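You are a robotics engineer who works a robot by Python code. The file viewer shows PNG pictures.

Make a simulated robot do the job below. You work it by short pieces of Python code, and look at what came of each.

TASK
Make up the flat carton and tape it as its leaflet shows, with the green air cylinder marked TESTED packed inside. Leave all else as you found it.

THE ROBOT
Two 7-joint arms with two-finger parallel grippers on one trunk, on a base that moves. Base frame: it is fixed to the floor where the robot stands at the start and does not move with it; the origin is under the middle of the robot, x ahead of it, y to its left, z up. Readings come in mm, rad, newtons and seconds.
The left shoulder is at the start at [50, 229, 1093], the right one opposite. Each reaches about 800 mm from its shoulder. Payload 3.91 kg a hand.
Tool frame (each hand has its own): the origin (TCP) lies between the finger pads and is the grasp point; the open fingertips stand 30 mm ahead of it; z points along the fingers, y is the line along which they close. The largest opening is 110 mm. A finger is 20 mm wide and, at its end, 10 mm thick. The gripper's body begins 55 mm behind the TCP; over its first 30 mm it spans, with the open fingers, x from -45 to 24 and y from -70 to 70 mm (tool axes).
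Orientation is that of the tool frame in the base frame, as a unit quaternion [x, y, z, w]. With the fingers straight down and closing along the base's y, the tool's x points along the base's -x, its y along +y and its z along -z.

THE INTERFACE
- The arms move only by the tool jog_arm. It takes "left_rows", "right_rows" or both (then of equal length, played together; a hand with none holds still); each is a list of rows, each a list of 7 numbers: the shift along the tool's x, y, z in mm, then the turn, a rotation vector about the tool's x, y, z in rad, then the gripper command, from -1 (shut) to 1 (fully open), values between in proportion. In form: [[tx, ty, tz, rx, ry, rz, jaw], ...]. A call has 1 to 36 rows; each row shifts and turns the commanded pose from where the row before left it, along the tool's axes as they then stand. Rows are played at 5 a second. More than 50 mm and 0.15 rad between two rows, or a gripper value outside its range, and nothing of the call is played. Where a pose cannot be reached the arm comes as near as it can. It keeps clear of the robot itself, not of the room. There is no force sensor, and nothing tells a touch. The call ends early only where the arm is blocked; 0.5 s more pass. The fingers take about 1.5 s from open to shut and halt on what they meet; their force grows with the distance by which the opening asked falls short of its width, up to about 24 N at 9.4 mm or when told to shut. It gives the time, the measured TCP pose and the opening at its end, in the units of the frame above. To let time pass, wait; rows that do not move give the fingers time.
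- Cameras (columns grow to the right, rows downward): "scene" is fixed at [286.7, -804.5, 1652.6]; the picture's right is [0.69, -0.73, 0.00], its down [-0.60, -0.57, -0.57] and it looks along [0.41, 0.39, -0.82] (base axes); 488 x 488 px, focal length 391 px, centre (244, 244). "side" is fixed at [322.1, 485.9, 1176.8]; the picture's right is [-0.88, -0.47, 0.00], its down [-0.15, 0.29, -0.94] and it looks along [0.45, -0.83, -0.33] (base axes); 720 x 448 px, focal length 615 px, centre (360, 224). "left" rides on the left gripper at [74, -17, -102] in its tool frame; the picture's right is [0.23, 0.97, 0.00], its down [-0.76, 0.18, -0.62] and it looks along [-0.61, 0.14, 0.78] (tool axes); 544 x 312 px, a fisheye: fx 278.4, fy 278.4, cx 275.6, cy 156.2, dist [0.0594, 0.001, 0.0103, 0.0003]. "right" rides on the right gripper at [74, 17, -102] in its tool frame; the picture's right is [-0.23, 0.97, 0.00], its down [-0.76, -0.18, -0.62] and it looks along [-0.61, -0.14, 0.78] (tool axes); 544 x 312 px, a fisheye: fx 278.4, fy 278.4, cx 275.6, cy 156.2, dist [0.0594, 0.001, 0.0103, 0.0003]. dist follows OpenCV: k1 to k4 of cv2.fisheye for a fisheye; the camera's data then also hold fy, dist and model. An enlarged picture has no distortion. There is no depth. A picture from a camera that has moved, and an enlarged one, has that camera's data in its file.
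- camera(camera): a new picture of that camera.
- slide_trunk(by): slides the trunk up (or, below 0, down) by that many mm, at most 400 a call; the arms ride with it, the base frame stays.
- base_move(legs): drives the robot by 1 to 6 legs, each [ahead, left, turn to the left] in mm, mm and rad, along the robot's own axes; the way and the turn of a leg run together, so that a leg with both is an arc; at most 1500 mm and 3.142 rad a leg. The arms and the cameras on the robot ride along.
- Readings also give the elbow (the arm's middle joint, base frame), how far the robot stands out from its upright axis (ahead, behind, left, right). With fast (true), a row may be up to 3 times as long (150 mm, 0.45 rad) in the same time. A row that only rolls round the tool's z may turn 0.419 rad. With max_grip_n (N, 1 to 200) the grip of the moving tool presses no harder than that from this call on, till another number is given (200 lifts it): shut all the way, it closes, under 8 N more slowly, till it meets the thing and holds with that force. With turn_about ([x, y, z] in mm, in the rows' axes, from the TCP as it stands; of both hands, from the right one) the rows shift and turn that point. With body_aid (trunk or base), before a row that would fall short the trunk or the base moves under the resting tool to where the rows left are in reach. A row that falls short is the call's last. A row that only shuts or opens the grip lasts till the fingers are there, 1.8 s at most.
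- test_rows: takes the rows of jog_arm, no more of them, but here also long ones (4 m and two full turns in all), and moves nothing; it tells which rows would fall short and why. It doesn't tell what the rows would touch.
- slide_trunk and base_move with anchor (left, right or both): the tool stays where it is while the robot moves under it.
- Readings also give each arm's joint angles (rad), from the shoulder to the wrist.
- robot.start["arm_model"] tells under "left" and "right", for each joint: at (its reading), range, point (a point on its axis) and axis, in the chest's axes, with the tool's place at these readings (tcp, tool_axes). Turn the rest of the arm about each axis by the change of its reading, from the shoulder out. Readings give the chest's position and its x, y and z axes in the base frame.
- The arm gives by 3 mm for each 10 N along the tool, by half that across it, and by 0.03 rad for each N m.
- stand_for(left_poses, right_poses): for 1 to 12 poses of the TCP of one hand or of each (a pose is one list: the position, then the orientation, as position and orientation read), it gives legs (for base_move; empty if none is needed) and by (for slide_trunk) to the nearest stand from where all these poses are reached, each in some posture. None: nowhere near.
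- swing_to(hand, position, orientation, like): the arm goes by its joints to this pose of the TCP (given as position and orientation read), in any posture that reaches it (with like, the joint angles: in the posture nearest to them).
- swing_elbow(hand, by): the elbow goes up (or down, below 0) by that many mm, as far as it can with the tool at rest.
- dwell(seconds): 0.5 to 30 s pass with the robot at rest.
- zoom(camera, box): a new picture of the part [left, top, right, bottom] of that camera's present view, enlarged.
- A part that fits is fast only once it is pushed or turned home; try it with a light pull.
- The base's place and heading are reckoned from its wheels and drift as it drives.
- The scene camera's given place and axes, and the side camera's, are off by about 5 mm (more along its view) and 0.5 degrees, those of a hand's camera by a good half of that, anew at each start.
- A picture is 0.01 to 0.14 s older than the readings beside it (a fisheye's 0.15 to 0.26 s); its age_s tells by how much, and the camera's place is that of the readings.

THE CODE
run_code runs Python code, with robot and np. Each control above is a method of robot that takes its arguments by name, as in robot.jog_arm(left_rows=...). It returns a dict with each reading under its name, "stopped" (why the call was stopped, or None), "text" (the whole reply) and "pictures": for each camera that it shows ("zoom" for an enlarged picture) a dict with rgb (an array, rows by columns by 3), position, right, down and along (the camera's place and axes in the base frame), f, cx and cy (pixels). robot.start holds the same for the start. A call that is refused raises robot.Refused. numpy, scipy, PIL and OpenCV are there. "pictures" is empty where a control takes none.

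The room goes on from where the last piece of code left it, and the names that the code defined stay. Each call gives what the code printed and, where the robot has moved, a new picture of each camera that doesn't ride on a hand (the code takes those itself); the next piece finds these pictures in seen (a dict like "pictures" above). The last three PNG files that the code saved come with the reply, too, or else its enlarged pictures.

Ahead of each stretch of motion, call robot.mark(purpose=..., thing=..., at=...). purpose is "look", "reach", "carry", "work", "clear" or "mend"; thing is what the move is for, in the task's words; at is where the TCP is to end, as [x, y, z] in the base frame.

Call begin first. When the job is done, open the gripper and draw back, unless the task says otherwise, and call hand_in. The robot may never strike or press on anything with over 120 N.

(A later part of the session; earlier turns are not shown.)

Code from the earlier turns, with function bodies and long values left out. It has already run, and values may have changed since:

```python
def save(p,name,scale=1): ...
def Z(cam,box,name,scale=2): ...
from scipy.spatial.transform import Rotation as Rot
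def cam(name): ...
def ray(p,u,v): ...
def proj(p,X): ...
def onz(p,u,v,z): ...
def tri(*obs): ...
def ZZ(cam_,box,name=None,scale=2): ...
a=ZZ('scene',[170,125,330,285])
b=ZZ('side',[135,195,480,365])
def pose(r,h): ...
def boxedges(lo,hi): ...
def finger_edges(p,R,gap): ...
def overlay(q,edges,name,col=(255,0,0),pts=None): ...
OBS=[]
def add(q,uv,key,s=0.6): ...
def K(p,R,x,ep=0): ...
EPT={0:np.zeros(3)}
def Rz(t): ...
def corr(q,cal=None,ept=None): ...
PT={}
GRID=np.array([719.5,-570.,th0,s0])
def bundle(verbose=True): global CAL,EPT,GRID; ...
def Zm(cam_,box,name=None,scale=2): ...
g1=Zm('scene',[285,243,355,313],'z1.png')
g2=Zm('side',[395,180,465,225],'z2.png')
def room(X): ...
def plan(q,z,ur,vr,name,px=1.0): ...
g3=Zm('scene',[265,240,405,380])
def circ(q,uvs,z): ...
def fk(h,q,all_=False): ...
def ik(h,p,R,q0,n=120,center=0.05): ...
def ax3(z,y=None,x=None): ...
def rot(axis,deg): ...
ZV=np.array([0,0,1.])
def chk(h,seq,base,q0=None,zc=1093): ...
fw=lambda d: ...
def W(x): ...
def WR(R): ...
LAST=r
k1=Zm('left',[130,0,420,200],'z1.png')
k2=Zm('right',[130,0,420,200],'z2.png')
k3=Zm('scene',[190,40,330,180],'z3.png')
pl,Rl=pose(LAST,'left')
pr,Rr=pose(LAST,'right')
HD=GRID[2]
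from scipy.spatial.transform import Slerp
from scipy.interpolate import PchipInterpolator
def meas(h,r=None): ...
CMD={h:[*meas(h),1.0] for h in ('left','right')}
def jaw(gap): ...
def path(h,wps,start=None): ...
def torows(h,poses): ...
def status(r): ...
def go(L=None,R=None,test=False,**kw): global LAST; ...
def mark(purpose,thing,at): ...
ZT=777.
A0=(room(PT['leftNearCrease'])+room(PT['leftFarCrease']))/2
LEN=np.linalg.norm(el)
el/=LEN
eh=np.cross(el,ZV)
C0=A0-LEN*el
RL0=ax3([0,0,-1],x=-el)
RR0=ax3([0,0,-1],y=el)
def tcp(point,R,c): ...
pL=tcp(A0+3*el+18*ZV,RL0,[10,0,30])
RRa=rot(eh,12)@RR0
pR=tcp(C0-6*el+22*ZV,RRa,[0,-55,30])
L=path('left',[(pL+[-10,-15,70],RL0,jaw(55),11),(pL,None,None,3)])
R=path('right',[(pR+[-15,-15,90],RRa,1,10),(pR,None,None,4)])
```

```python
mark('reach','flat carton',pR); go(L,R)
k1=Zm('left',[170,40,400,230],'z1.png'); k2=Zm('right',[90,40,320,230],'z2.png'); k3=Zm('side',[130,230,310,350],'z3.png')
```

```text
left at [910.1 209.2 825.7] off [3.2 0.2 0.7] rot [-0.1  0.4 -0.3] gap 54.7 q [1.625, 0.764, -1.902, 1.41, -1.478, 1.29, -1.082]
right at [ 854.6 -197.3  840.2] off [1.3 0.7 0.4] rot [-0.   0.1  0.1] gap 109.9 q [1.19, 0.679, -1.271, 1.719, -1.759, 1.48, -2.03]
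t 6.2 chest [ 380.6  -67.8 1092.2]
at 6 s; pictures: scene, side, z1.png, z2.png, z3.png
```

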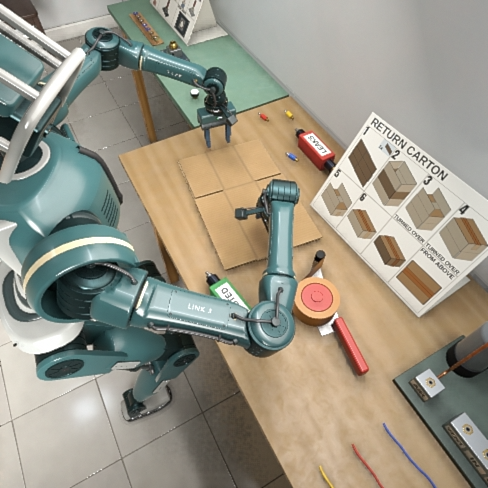

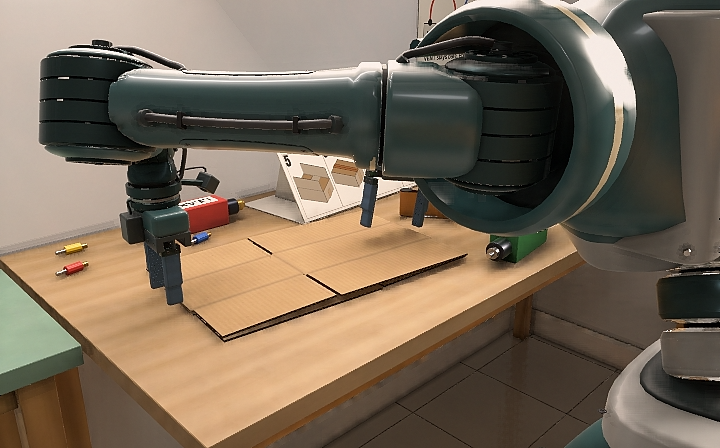

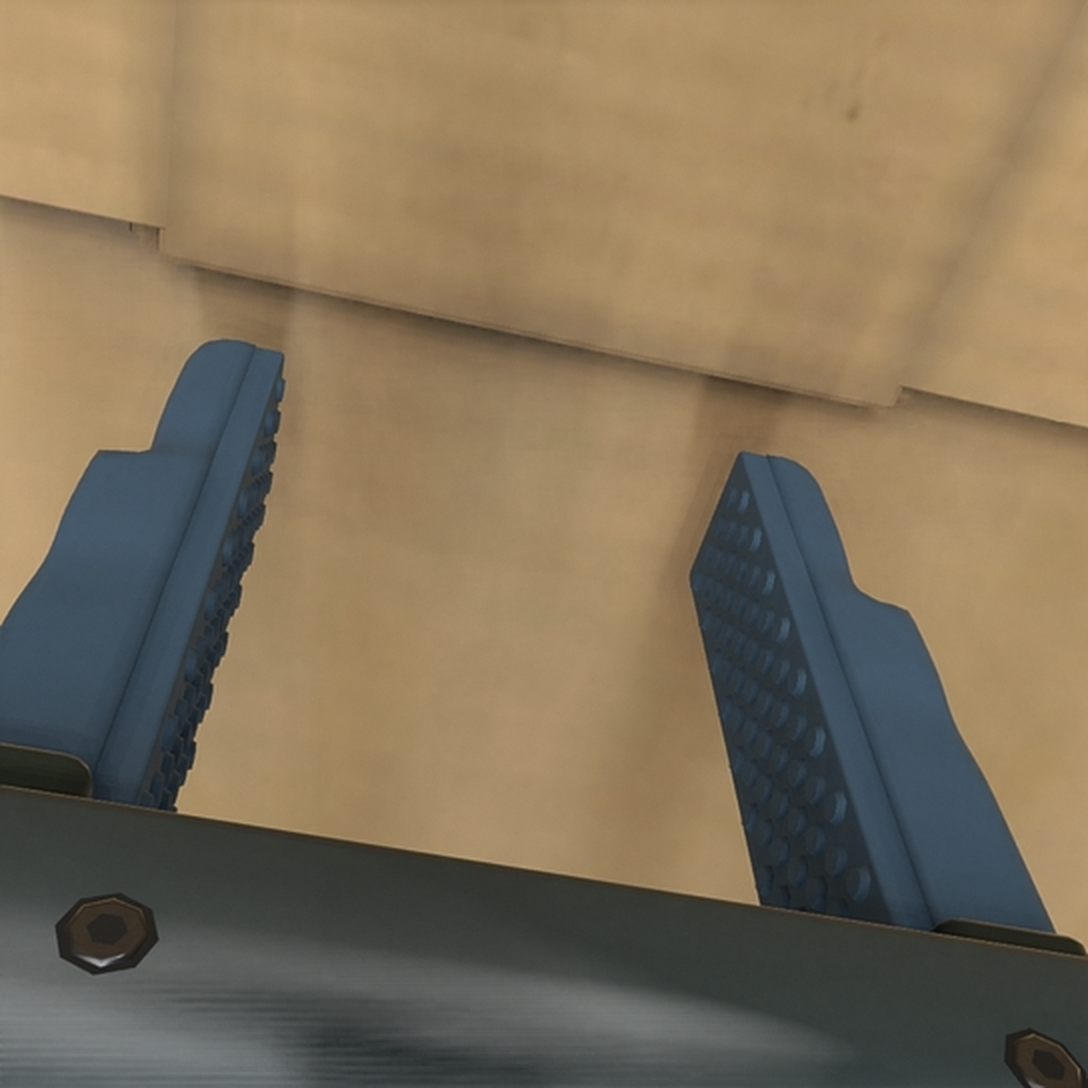

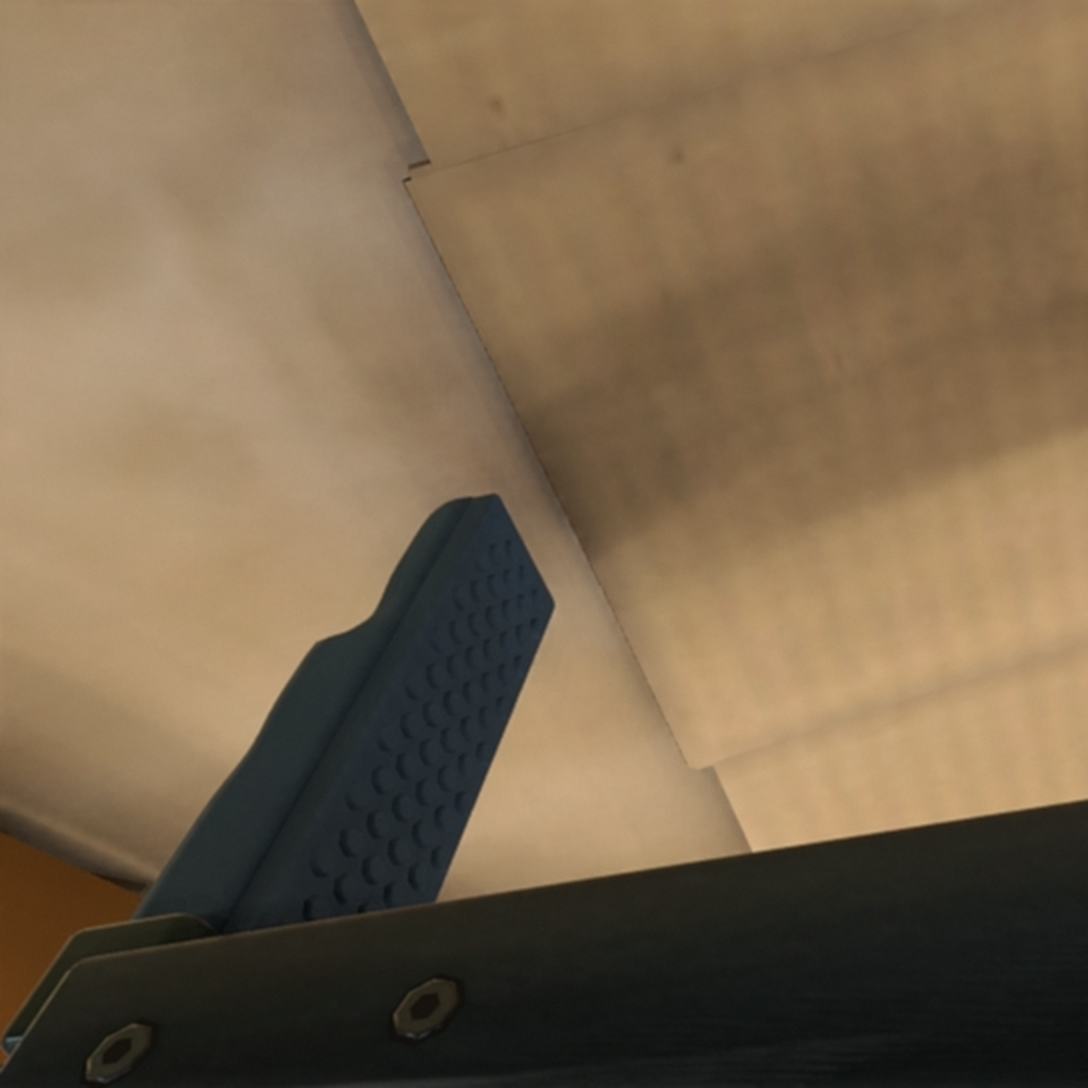

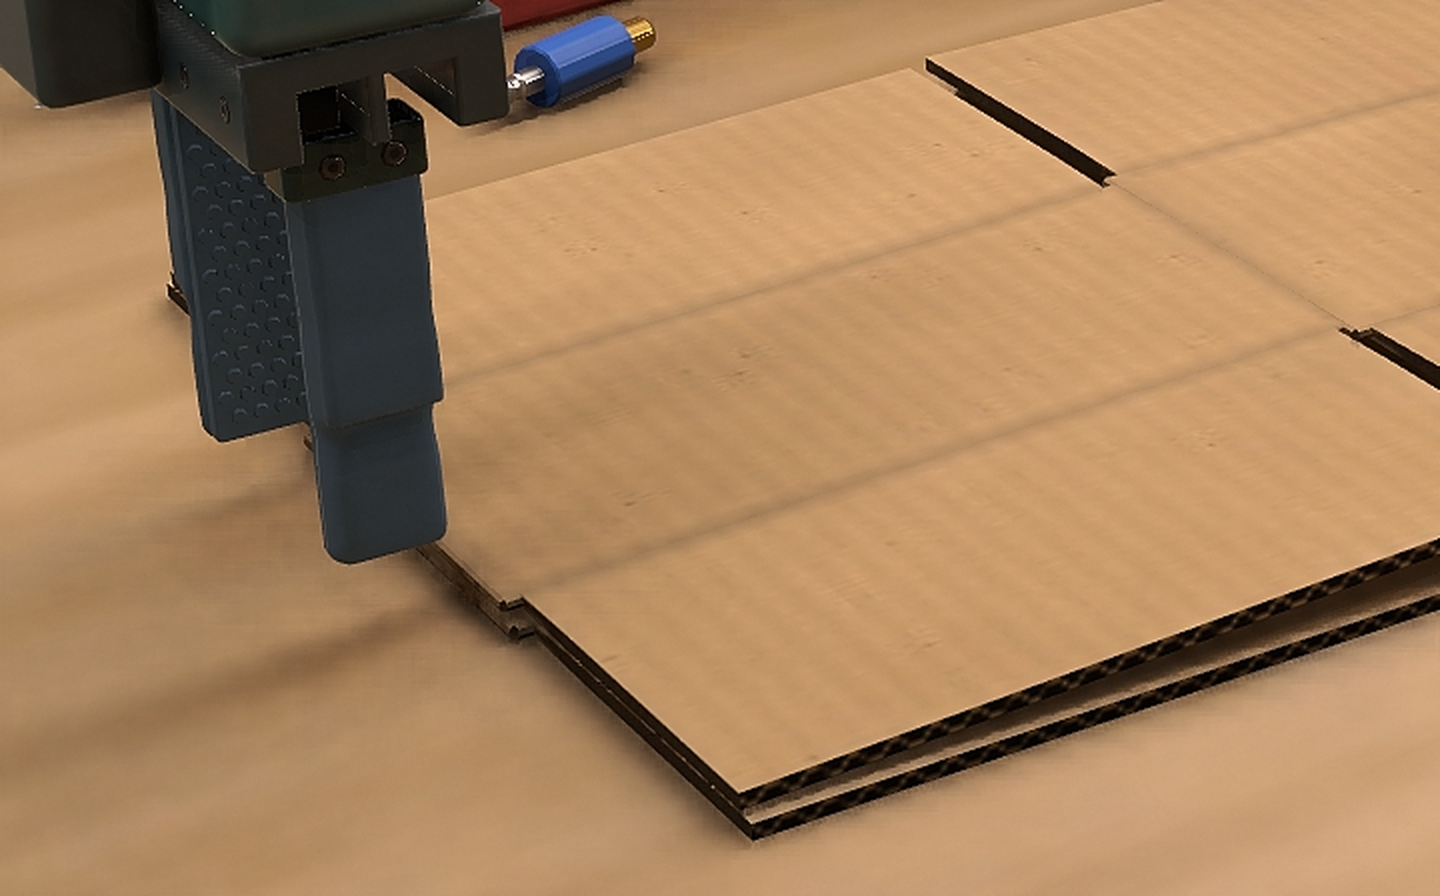

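```python
def sync(*hs):
    for h in hs or ('left','right'): p,R=meas(h); CMD[h][0]=p; CMD[h][1]=R
sync()
pl,Rl=pose(LAST,'left'); pr,Rr=pose(LAST,'right'); g=54.7/2
add(k1,(284,352),K(pl,Rl,[10,-g,30],1),.3);add(k1,(741,451),K(pl,Rl,[10,g,30],1),.3);add(k1,(689,579),K(pl,Rl,[-10,g,30],1),.3)
add(k2,(496,493),K(pr,Rr,[10,-55,30],1),.3);add(k2,(555,605),K(pr,Rr,[-10,-55,30],1),.3)
add(k3,(219,443),K(pl,Rl,[-10,-g,30],1),.4);add(k3,(345,567),K(pl,Rl,[-10,g+10,30],1),1);add(k3,(447,543),K(pl,Rl,[10,g+10,30],1),1)
add(k1,(903,386),'aN',.4);add(k3,(523,596),'aN',.4)
add(k2,(410,177),'rightNearCrease',.5)
bundle(); HD=GRID[2]; sync()
def cl(X): d=room(X)-A0; return np.array([d@el,d@eh,d[2]+ZT])
print('aN',cl(PT['aN']),'rnc',cl(PT['rightNearCrease']))
for uv in ((162,256),(500,329),(893,407)): print('A',cl(onz(corr(k1),*uv,PT['aN'][2])))
for uv in ((405,182),(560,505),(692,768)): print('C',cl(onz(corr(k2),*uv,PT['rightNearCrease'][2])))
ref=PT['nearLeft']
for u,v in ((741,793),(746,808),(753,825),(754,840)):
    o,d=ray(corr(k3),u,v); t=np.dot(ref[:2]-o[:2],d[:2])/np.dot(d[:2],d[:2]); print((u,v),cl(o+t*d))
for h,c in(('left',[10,0,30]),('right',[0,-55,30])): p,R=meas(h); print(h,cl(W(p+R@np.array(c))))
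```

```text
scene [-9.   3.2 -8.9] [-0.26, 0.2, -0.49]
side [-1.4  2.6  3.3] [-0.38, -0.08, 0.02]
left [-0.1 -2.1  3.2] [0.14, -0.14, -0.08]
right [-2.7 -0.1  3. ] [0.06, 0.08, -0.01]
{1: ([0.0, 0.0], 0.0), 0: ([0.7, -1.6], 0.0045)} [ 720.9 -570.4  332.5] -17.158771340690798
  res ('side', 0, 'farRight', array([1.3, 0. ]))
  res ('scene', 0, 'slotNearS', array([1.5, 0.2]))
  res ('scene', 0, 'slotFarL', array([-1.3, -0.3]))
  res ('scene', 0, 'known', array([-1.6,  0.7]))
  res ('scene', 0, 'known', array([-1.5,  0.3]))
  res ('left', 0, 'known', array([-1.3,  0.4]))
  res ('left', 0, 'known', array([-1.5,  1.5]))
  res ('right', 0, 'known', array([-0.2, -1.3]))
  res ('right', 0, 'known', array([ 0.1, -1.7]))
  res ('scene', 0, 'tile', array([-4.7,  2.2]))
  res ('scene', 0, 'tile', array([1. , 1.3]))
  res ('scene', 0, 'tile', array([1.4, 1.7]))
  res ('left', 0, 'tile', array([-0.9,  2. ]))
  res ('left', 0, 'tile', array([2.7, 2.4]))
  res ('left', 0, 'tile', array([ 1.2, -1.2]))
  res ('left', 0, 'tile', array([1.4, 0.8]))
  res ('left', 0, 'tile', array([1.5, 0.5]))
  res ('left', 0, 'tile', array([-2.5,  0.2]))
  res ('left', 0, 'tile', array([-4.3, -1.1]))
  res ('left', 0, 'tile', array([ 0.6, -1.7]))
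  res ('right', 0, 'tile', array([-1.8,  0.1]))
  res ('right', 0, 'tile', array([ 1.3, -0.2]))
  res ('right', 0, 'tile', array([-3. ,  1.3]))
  res ('left', 1, 'slotFarL', array([-3.5,  0.1]))
  res ('left', 1, 'lfBL', array([-0.7,  1.3]))
  res ('right', 1, 'known', array([-0.3,  1.5]))
  res ('right', 1, 'known', array([0.2, 2.3]))
  res ('right', 1, 'known', array([-1.2,  1.5]))
  res ('right', 1, 'known', array([-1.1,  2.3]))
  res ('left', 1, 'slotFarS', array([-1.4, -0.4]))
  res ('left', 1, 'known', array([ 1.4, -0.2]))
  res ('right', 1, 'known', array([ 1.2, -0.9]))
  res ('right', 1, 'known', array([1.6, 0.1]))
  res ('side', 1, 'known', array([ 0.6, -1.6]))
aN [ -3.6 -45.3 785.5] rnc [-439.1  -46.4  791.6]
A [  0.6  47.6 785.5]
A [  0.6   6.5 785.5]
A [ -0.4 -45.2 785.5]
C [-439.8  -45.4  791.6]
C [-439.8   -0.1  791.6]
C [-438.8   53.9  791.6]
(741, 793) [  -4.2 -137.3  786.8]
(746, 808) [  -4.7 -137.5  783.9]
(753, 825) [  -5.6 -137.9  780.5]
(754, 840) [  -5.5 -137.8  777.7]
left [  4.3   2.6 795.7]
right [-443.5    1.4  799.5]
at 6 s; pictures: none, as the robot has not moved
```

```python
ZT=777.5; A0[2]=ZT; C0=A0-439.5*el
pL=tcp(A0+1.0*el-0.5*ZV,RL0,[10,0,30]); pR=tcp(C0-0.3*el+3.4*ZV,RRa,[0,-55,30])
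mark('reach','flat carton',pR)
go(path('left',[(pL+2*el+3*ZV,RL0,None,2),(pL,None,None,2)]),path('right',[(pR-3*el+2*ZV,RRa,None,2),(pR,None,None,2)]))
k2=Zm('right',[90,40,320,230],'z2.png'); k3=Zm('side',[130,260,260,350],'z3.png'); k4=Zm('side',[350,180,480,270],'z1.png')
```

```text
left at [906.9 208.1 810.4] off [0.2 1.1 3.4] rot [ 0.2 -0.5  0.3] gap 55.2 q [1.599, 0.766, -1.911, 1.429, -1.51, 1.253, -1.049]
right at [ 852.9 -194.3  823.1] off [-1.  -1.6  1.4] rot [-0.2  0.1 -0.4] gap 109.9 q [1.162, 0.668, -1.288, 1.714, -1.794, 1.449, -2.014]
t 7.2 chest [ 380.3  -67.6 1092.3]
at 7 s; pictures: scene, side, z2.png, z3.png, z1.png
```

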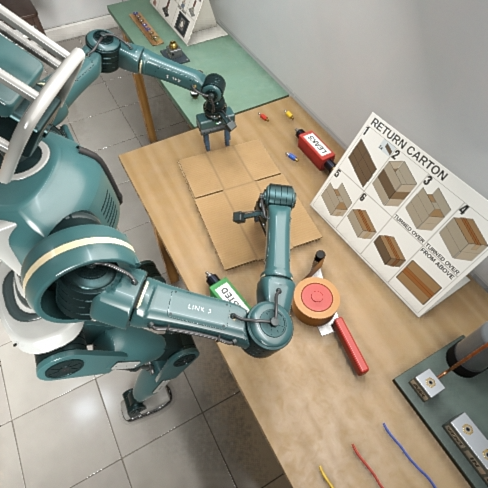

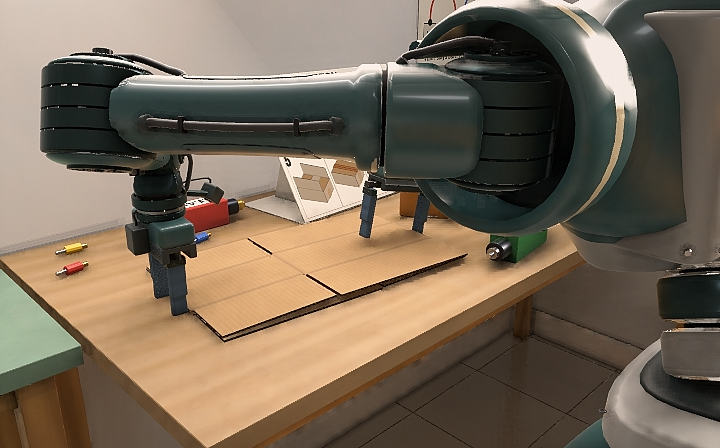

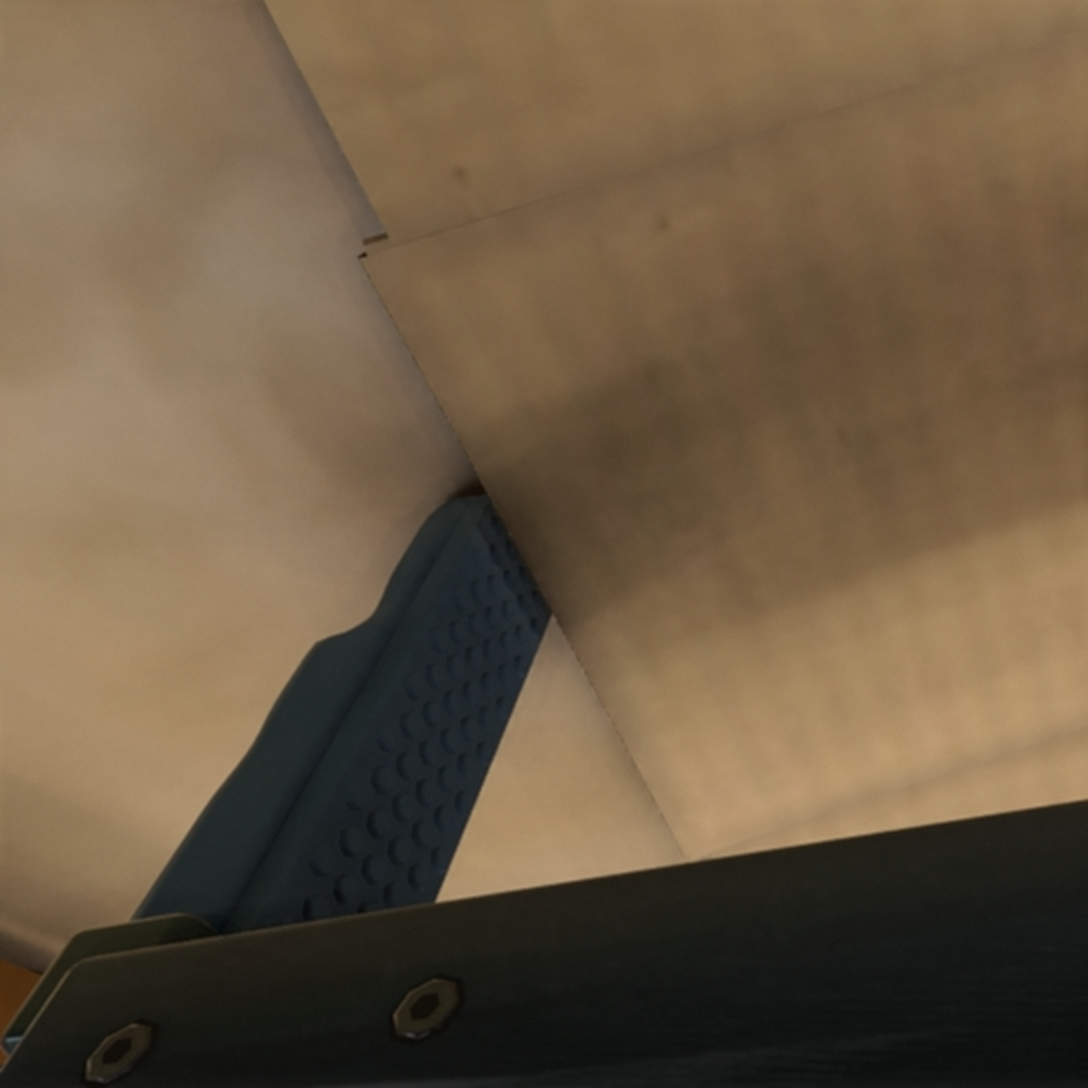

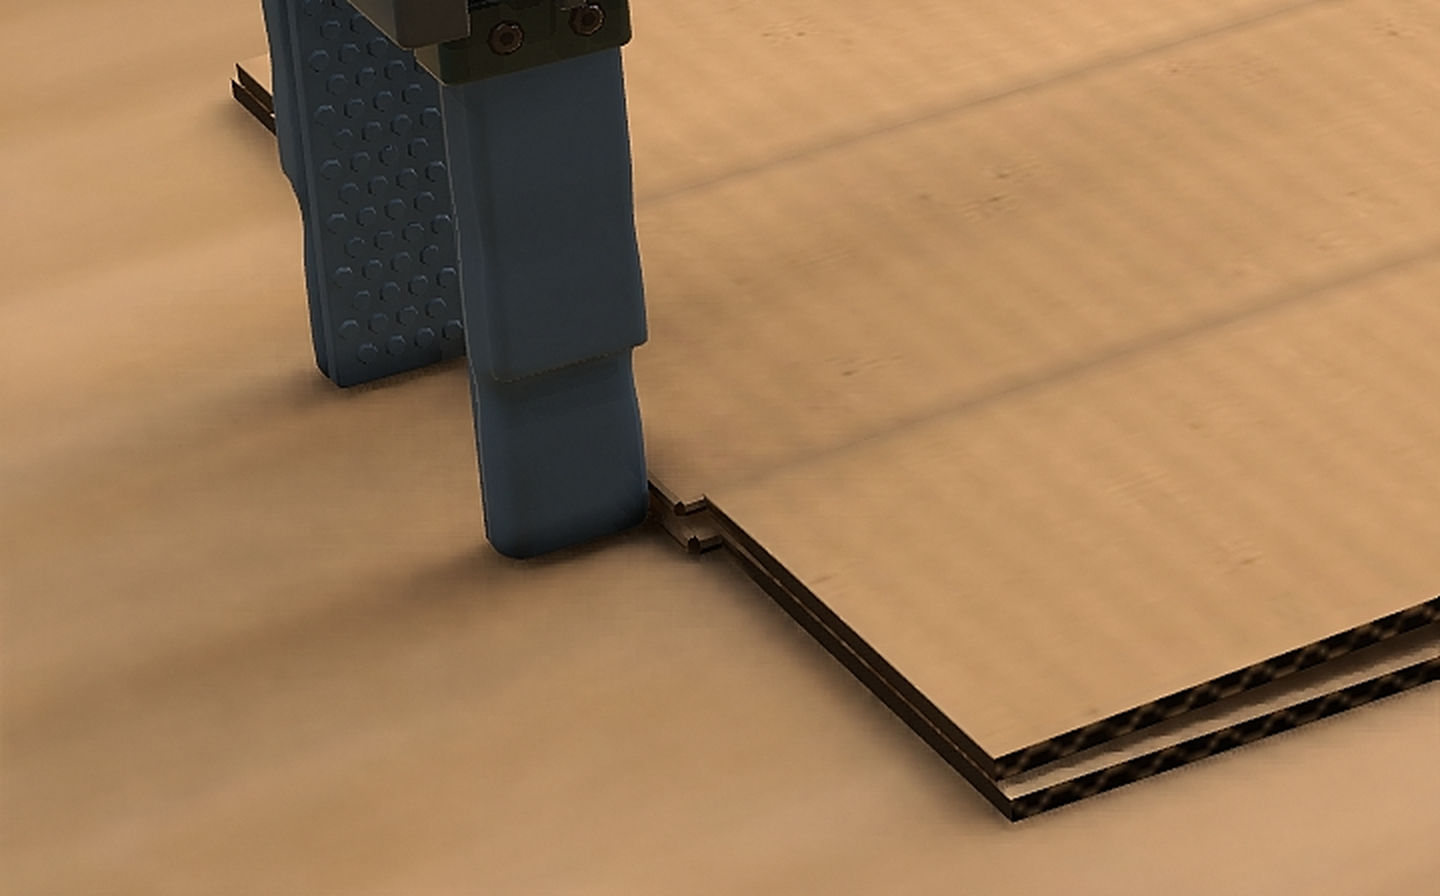

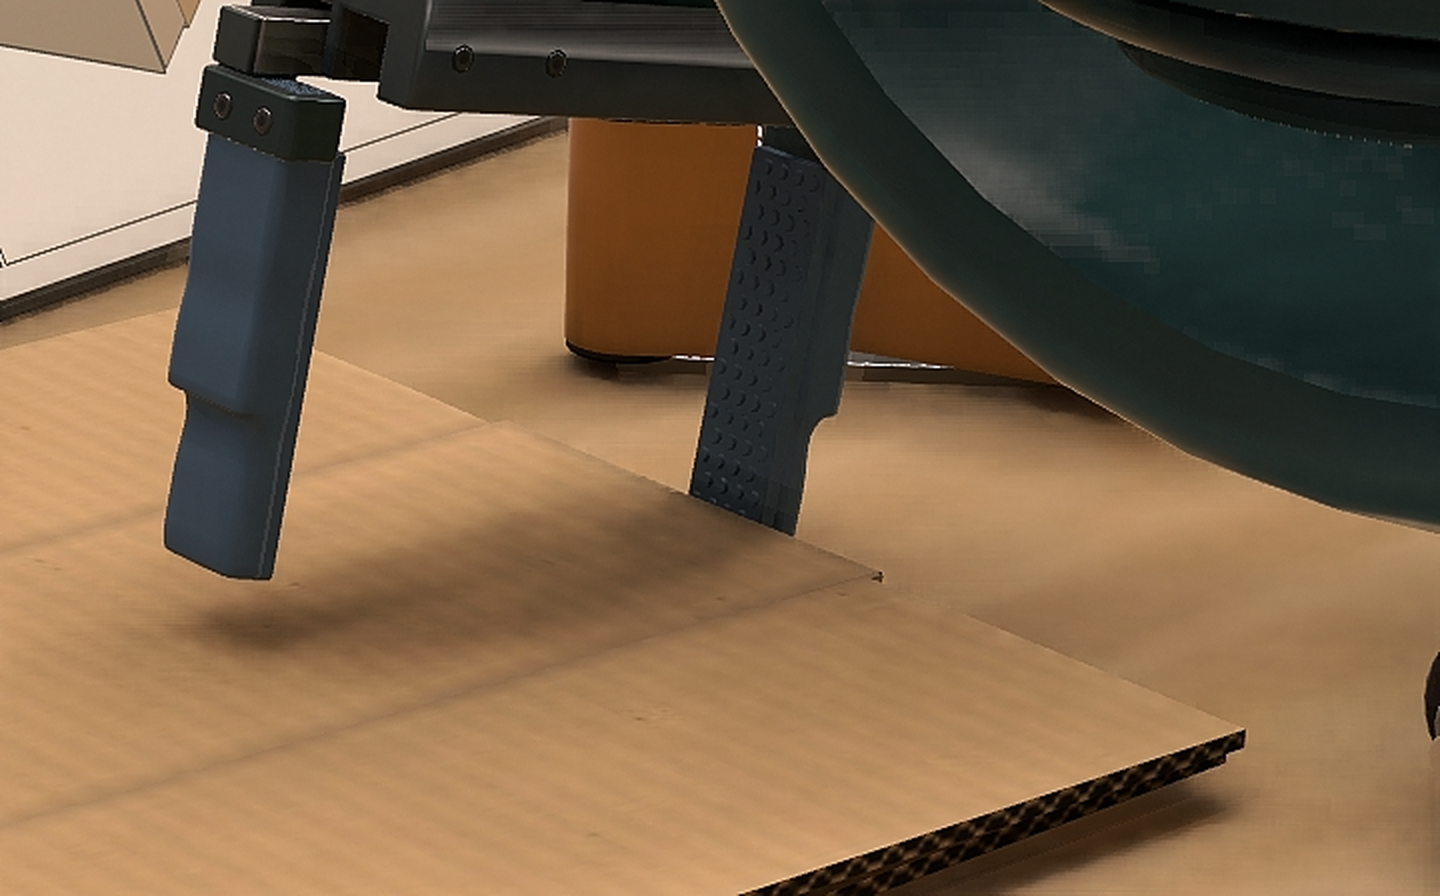

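```python
Wc=177.; ph0=np.radians(2.3)
cR0=CMD['right'][0]+CMD['right'][1]@np.array([0,-55,25.])+5.5*el+1.0*ZV   # contact point with the gap closed and 3 mm preload
cL0=CMD['left'][0]+CMD['left'][1]@np.array([10,0,30.])-2*el+1.5*ZV
def openR(phi):
    ph=np.radians(phi); lam=np.interp(phi,[3,28],[12,35]); up=np.interp(phi,[22,55],[5,25])
    c=cR0+el*(Wc*(np.cos(ph0)-np.cos(ph))-6*np.sin(ph))+ZV*(Wc*(np.sin(ph)-np.sin(ph0))+3.5*(1-np.cos(ph)))
    R=rot(eh,lam)@RR0
    if phi<=55: return tcp(c,R,[0,-55,30-up]),R,1.0
    wall=el*(-np.cos(ph))+ZV*np.sin(ph)
    return tcp(c-up*wall,R,[0,-55,30]),R,1.0
def openL(phi):
    lam=np.interp(phi,[25,105],[0,55]); R=rot(eh,-lam)@RL0
    c=cL0+ZV*(20*np.sin(np.radians(lam))+np.interp(phi,[25,50],[0,2]))
    return tcp(c,R,[10,0,30]),R,jaw(55)
phs=[2.3,2.3,3.5,5.5,8,11,14.5,18,22,26,30]
L=[openL(p) for p in phs]; R=[openR(p) for p in phs]
R[0]=(R[0][0]-2.5*el,R[0][1],1.0)
mark('work','flat carton',R[-1][0]); go(L,R)
k3=Zm('side',[130,170,490,380],'z3.png')
```

```text
left at [907.2 209.6 810.8] off [0.5 2.8 1.4] rot [ 0.7 -0.4  0.6] gap 55.1 q [1.583, 0.784, -1.89, 1.415, -1.473, 1.241, -1.089]
right at [ 852.4 -184.2  916.7] off [-3.  -2.3 -0. ] rot [-0.6 -0.1 -0.2] gap 109.9 q [1.152, 0.813, -1.08, 1.813, -1.508, 1.285, -2.11]
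t 9.9 chest [ 379.9  -67.7 1091.5]
at 10 s; pictures: scene, side, z3.png
```

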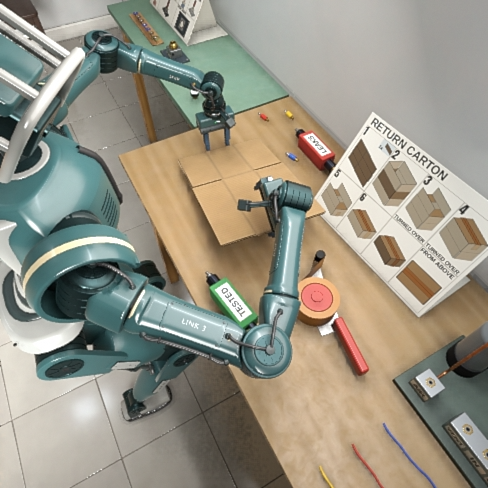

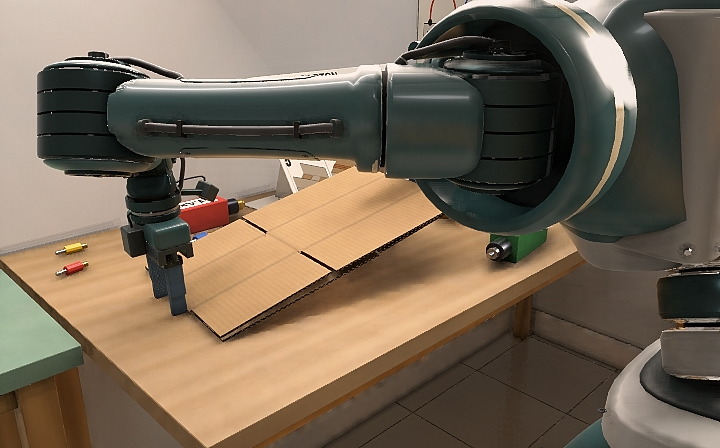

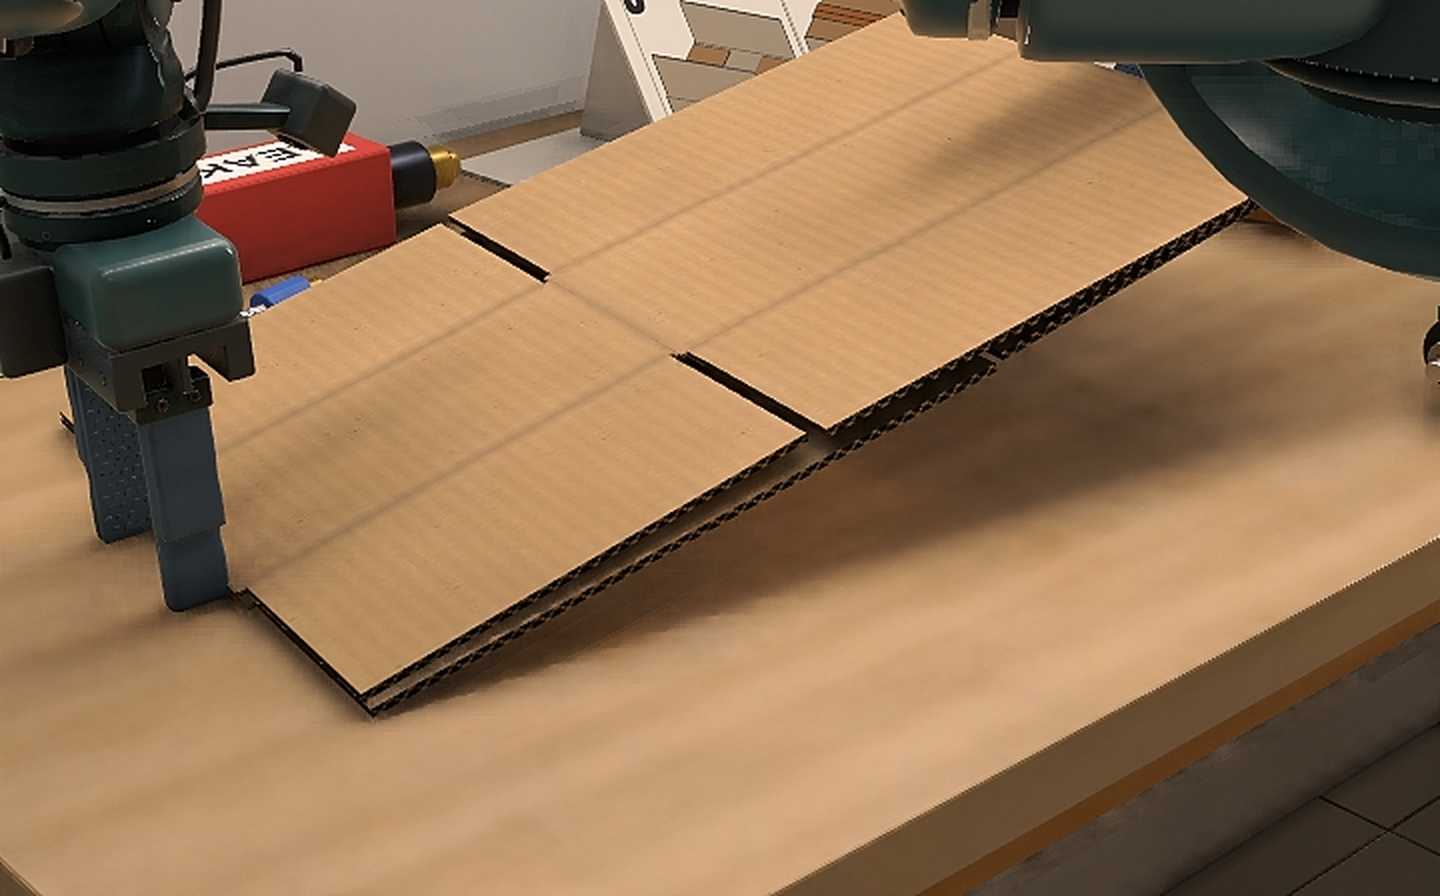

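```python
k2=Zm('right',[90,0,420,230],'z2.png'); k1=Zm('left',[170,40,400,230],'z1.png'); k4=Zm('scene',[170,120,340,290],'z3.png')
for h,c in(('left',[10,0,30]),('right',[0,-55,30])): p,R=meas(h); print(h,cl(W(p+R@np.array(c))))
for n,s,d in (('nl',None,(360,694)),): pass
```

```text
left [  2.2   0.5 781.3]
right [-412.3   -2.6  860.8]
at 10 s; pictures: z2.png, z1.png, z3.png
```

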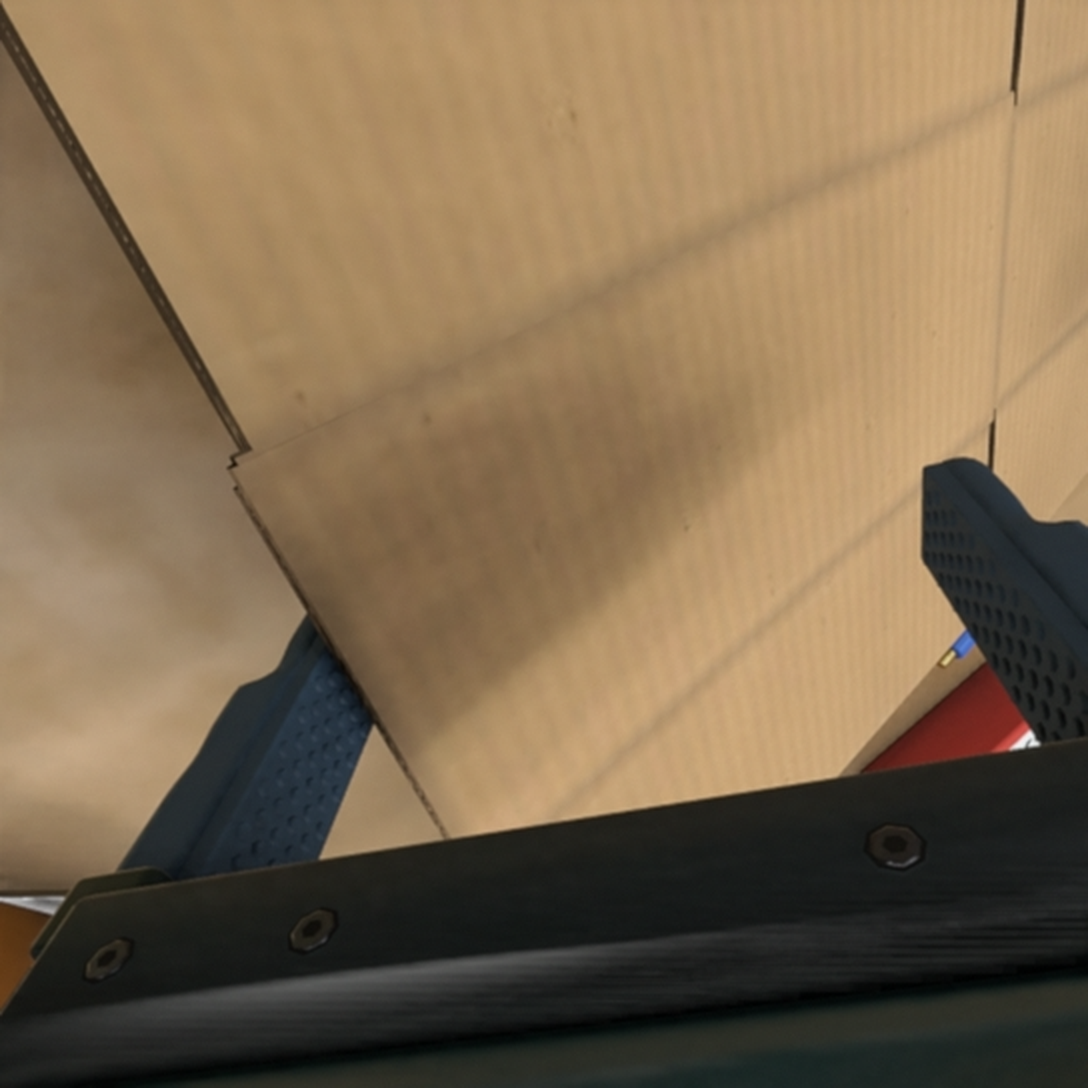

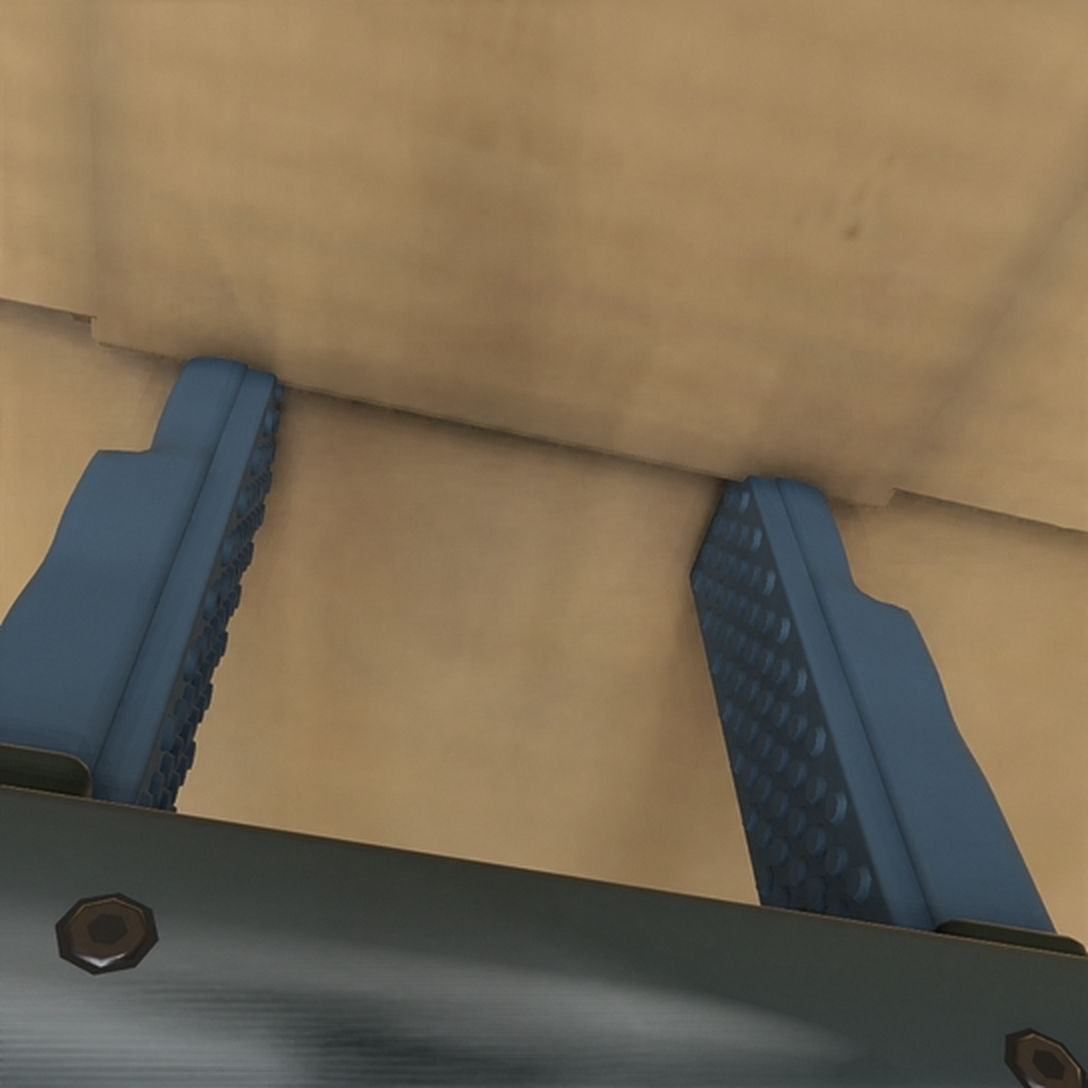

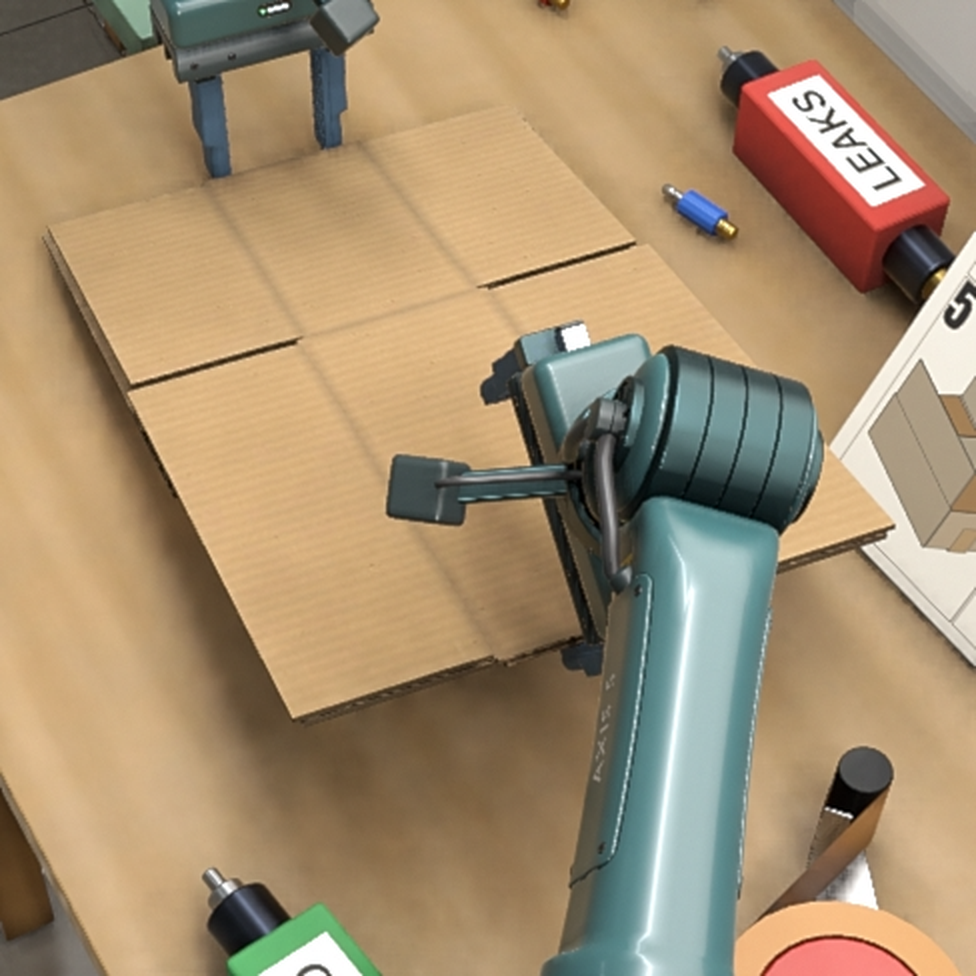

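```python
d=el*np.cos(np.radians(12))-ZV*np.sin(np.radians(12))
pL=tcp(cL0-1.0*ZV,RL0,[10,0,30])
mark('work','flat carton',CMD['right'][0]+5*d)
go(path('left',[(pL,RL0,None,3)]),path('right',[(CMD['right'][0]+5*d,None,None,3)]))
k3=Zm('side',[130,170,490,380],'z3.png'); k1=Zm('left',[170,40,400,230],'z1.png',1)
```

```text
left at [906.3 206.8 810.2] off [-0.   1.8  2.7] rot [ 0.6 -0.5  0.2] gap 54.9 q [1.597, 0.763, -1.909, 1.431, -1.517, 1.255, -1.042]
right at [ 852.7 -178.3  915.9] off [-3.2 -1.2  0.2] rot [-0.2  0.1 -0.2] gap 109.9 q [1.15, 0.799, -1.084, 1.812, -1.515, 1.276, -2.101]
t 10.8 chest [ 379.9  -67.8 1091.6]
at 11 s; pictures: scene, side, z3.png, z1.png
```

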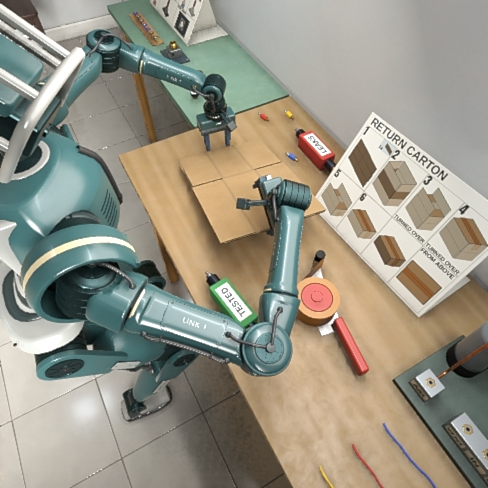

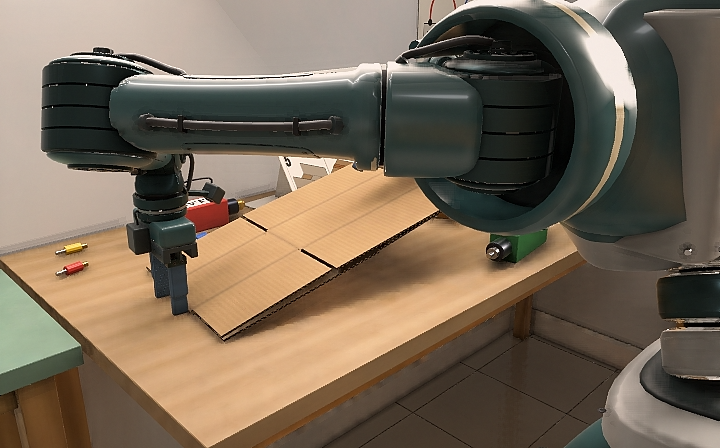

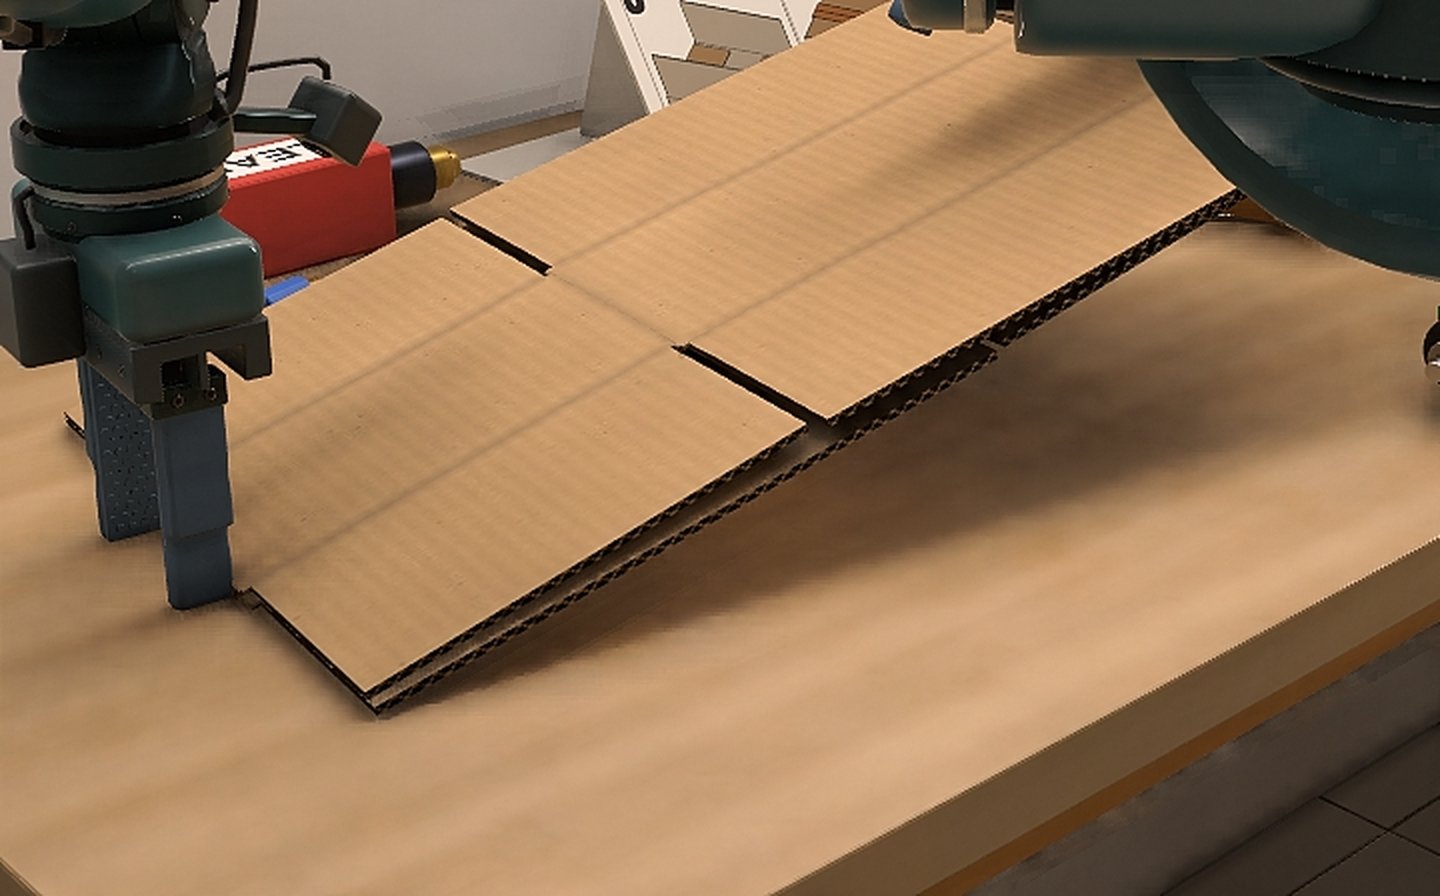

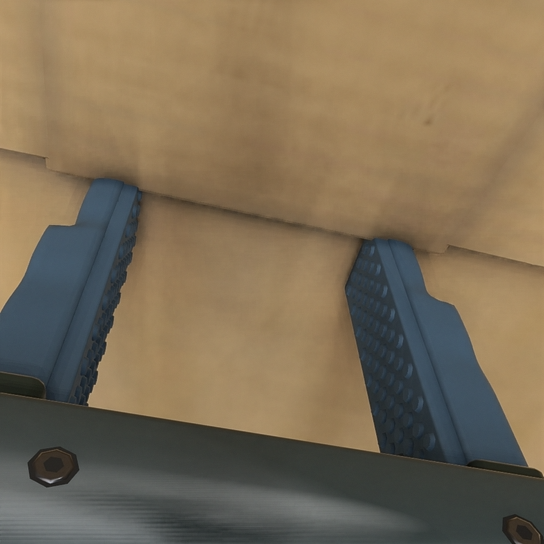

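```python
def CP(l,z,hh=0.): return np.array([A0[0],A0[1],0])+l*el+hh*eh+z*ZV
sync('right')
Rf=rot(eh,55)@RR0
def fork(l,z,lam=55,s=85): R=rot(eh,lam)@RR0; return tcp(CP(l,z),R,[0,-52,30-s]),R,1.0
R=[fork(-421,882,39,28),fork(-420.5,885,44,38),fork(-420,888,49,52),fork(-419,891,53,67),fork(-418,894,55,79),fork(-417,895,55,85),fork(-414,894.2),fork(-411,893.4),fork(-408.5,892.7)]
print(R[0][0]-CMD['right'][0])
mark('work','flat carton',R[-1][0]); go(None,R)
k3=Zm('side',[130,130,490,380],'z3.png'); k2=Zm('right',[60,40,420,300],'z2.png',1)
```

```text
[ 2.5 -4.2  0.4]
left at [906.1 207.  810.2] off [-0.2  2.   2.7] rot [ 0.4 -0.4  0.6] gap 54.9 q [1.597, 0.763, -1.909, 1.433, -1.517, 1.253, -1.038]
right at [ 863.8 -135.6  904.6] off [ 2.2 -1.   0.9] rot [-0.2  0.2  0.3] gap 109.9 q [0.953, 0.756, -0.988, 1.758, -1.388, 0.993, -2.306]
t 12.8 chest [ 379.8  -67.9 1091.5]
at 13 s; pictures: scene, side, z3.png, z2.png
```

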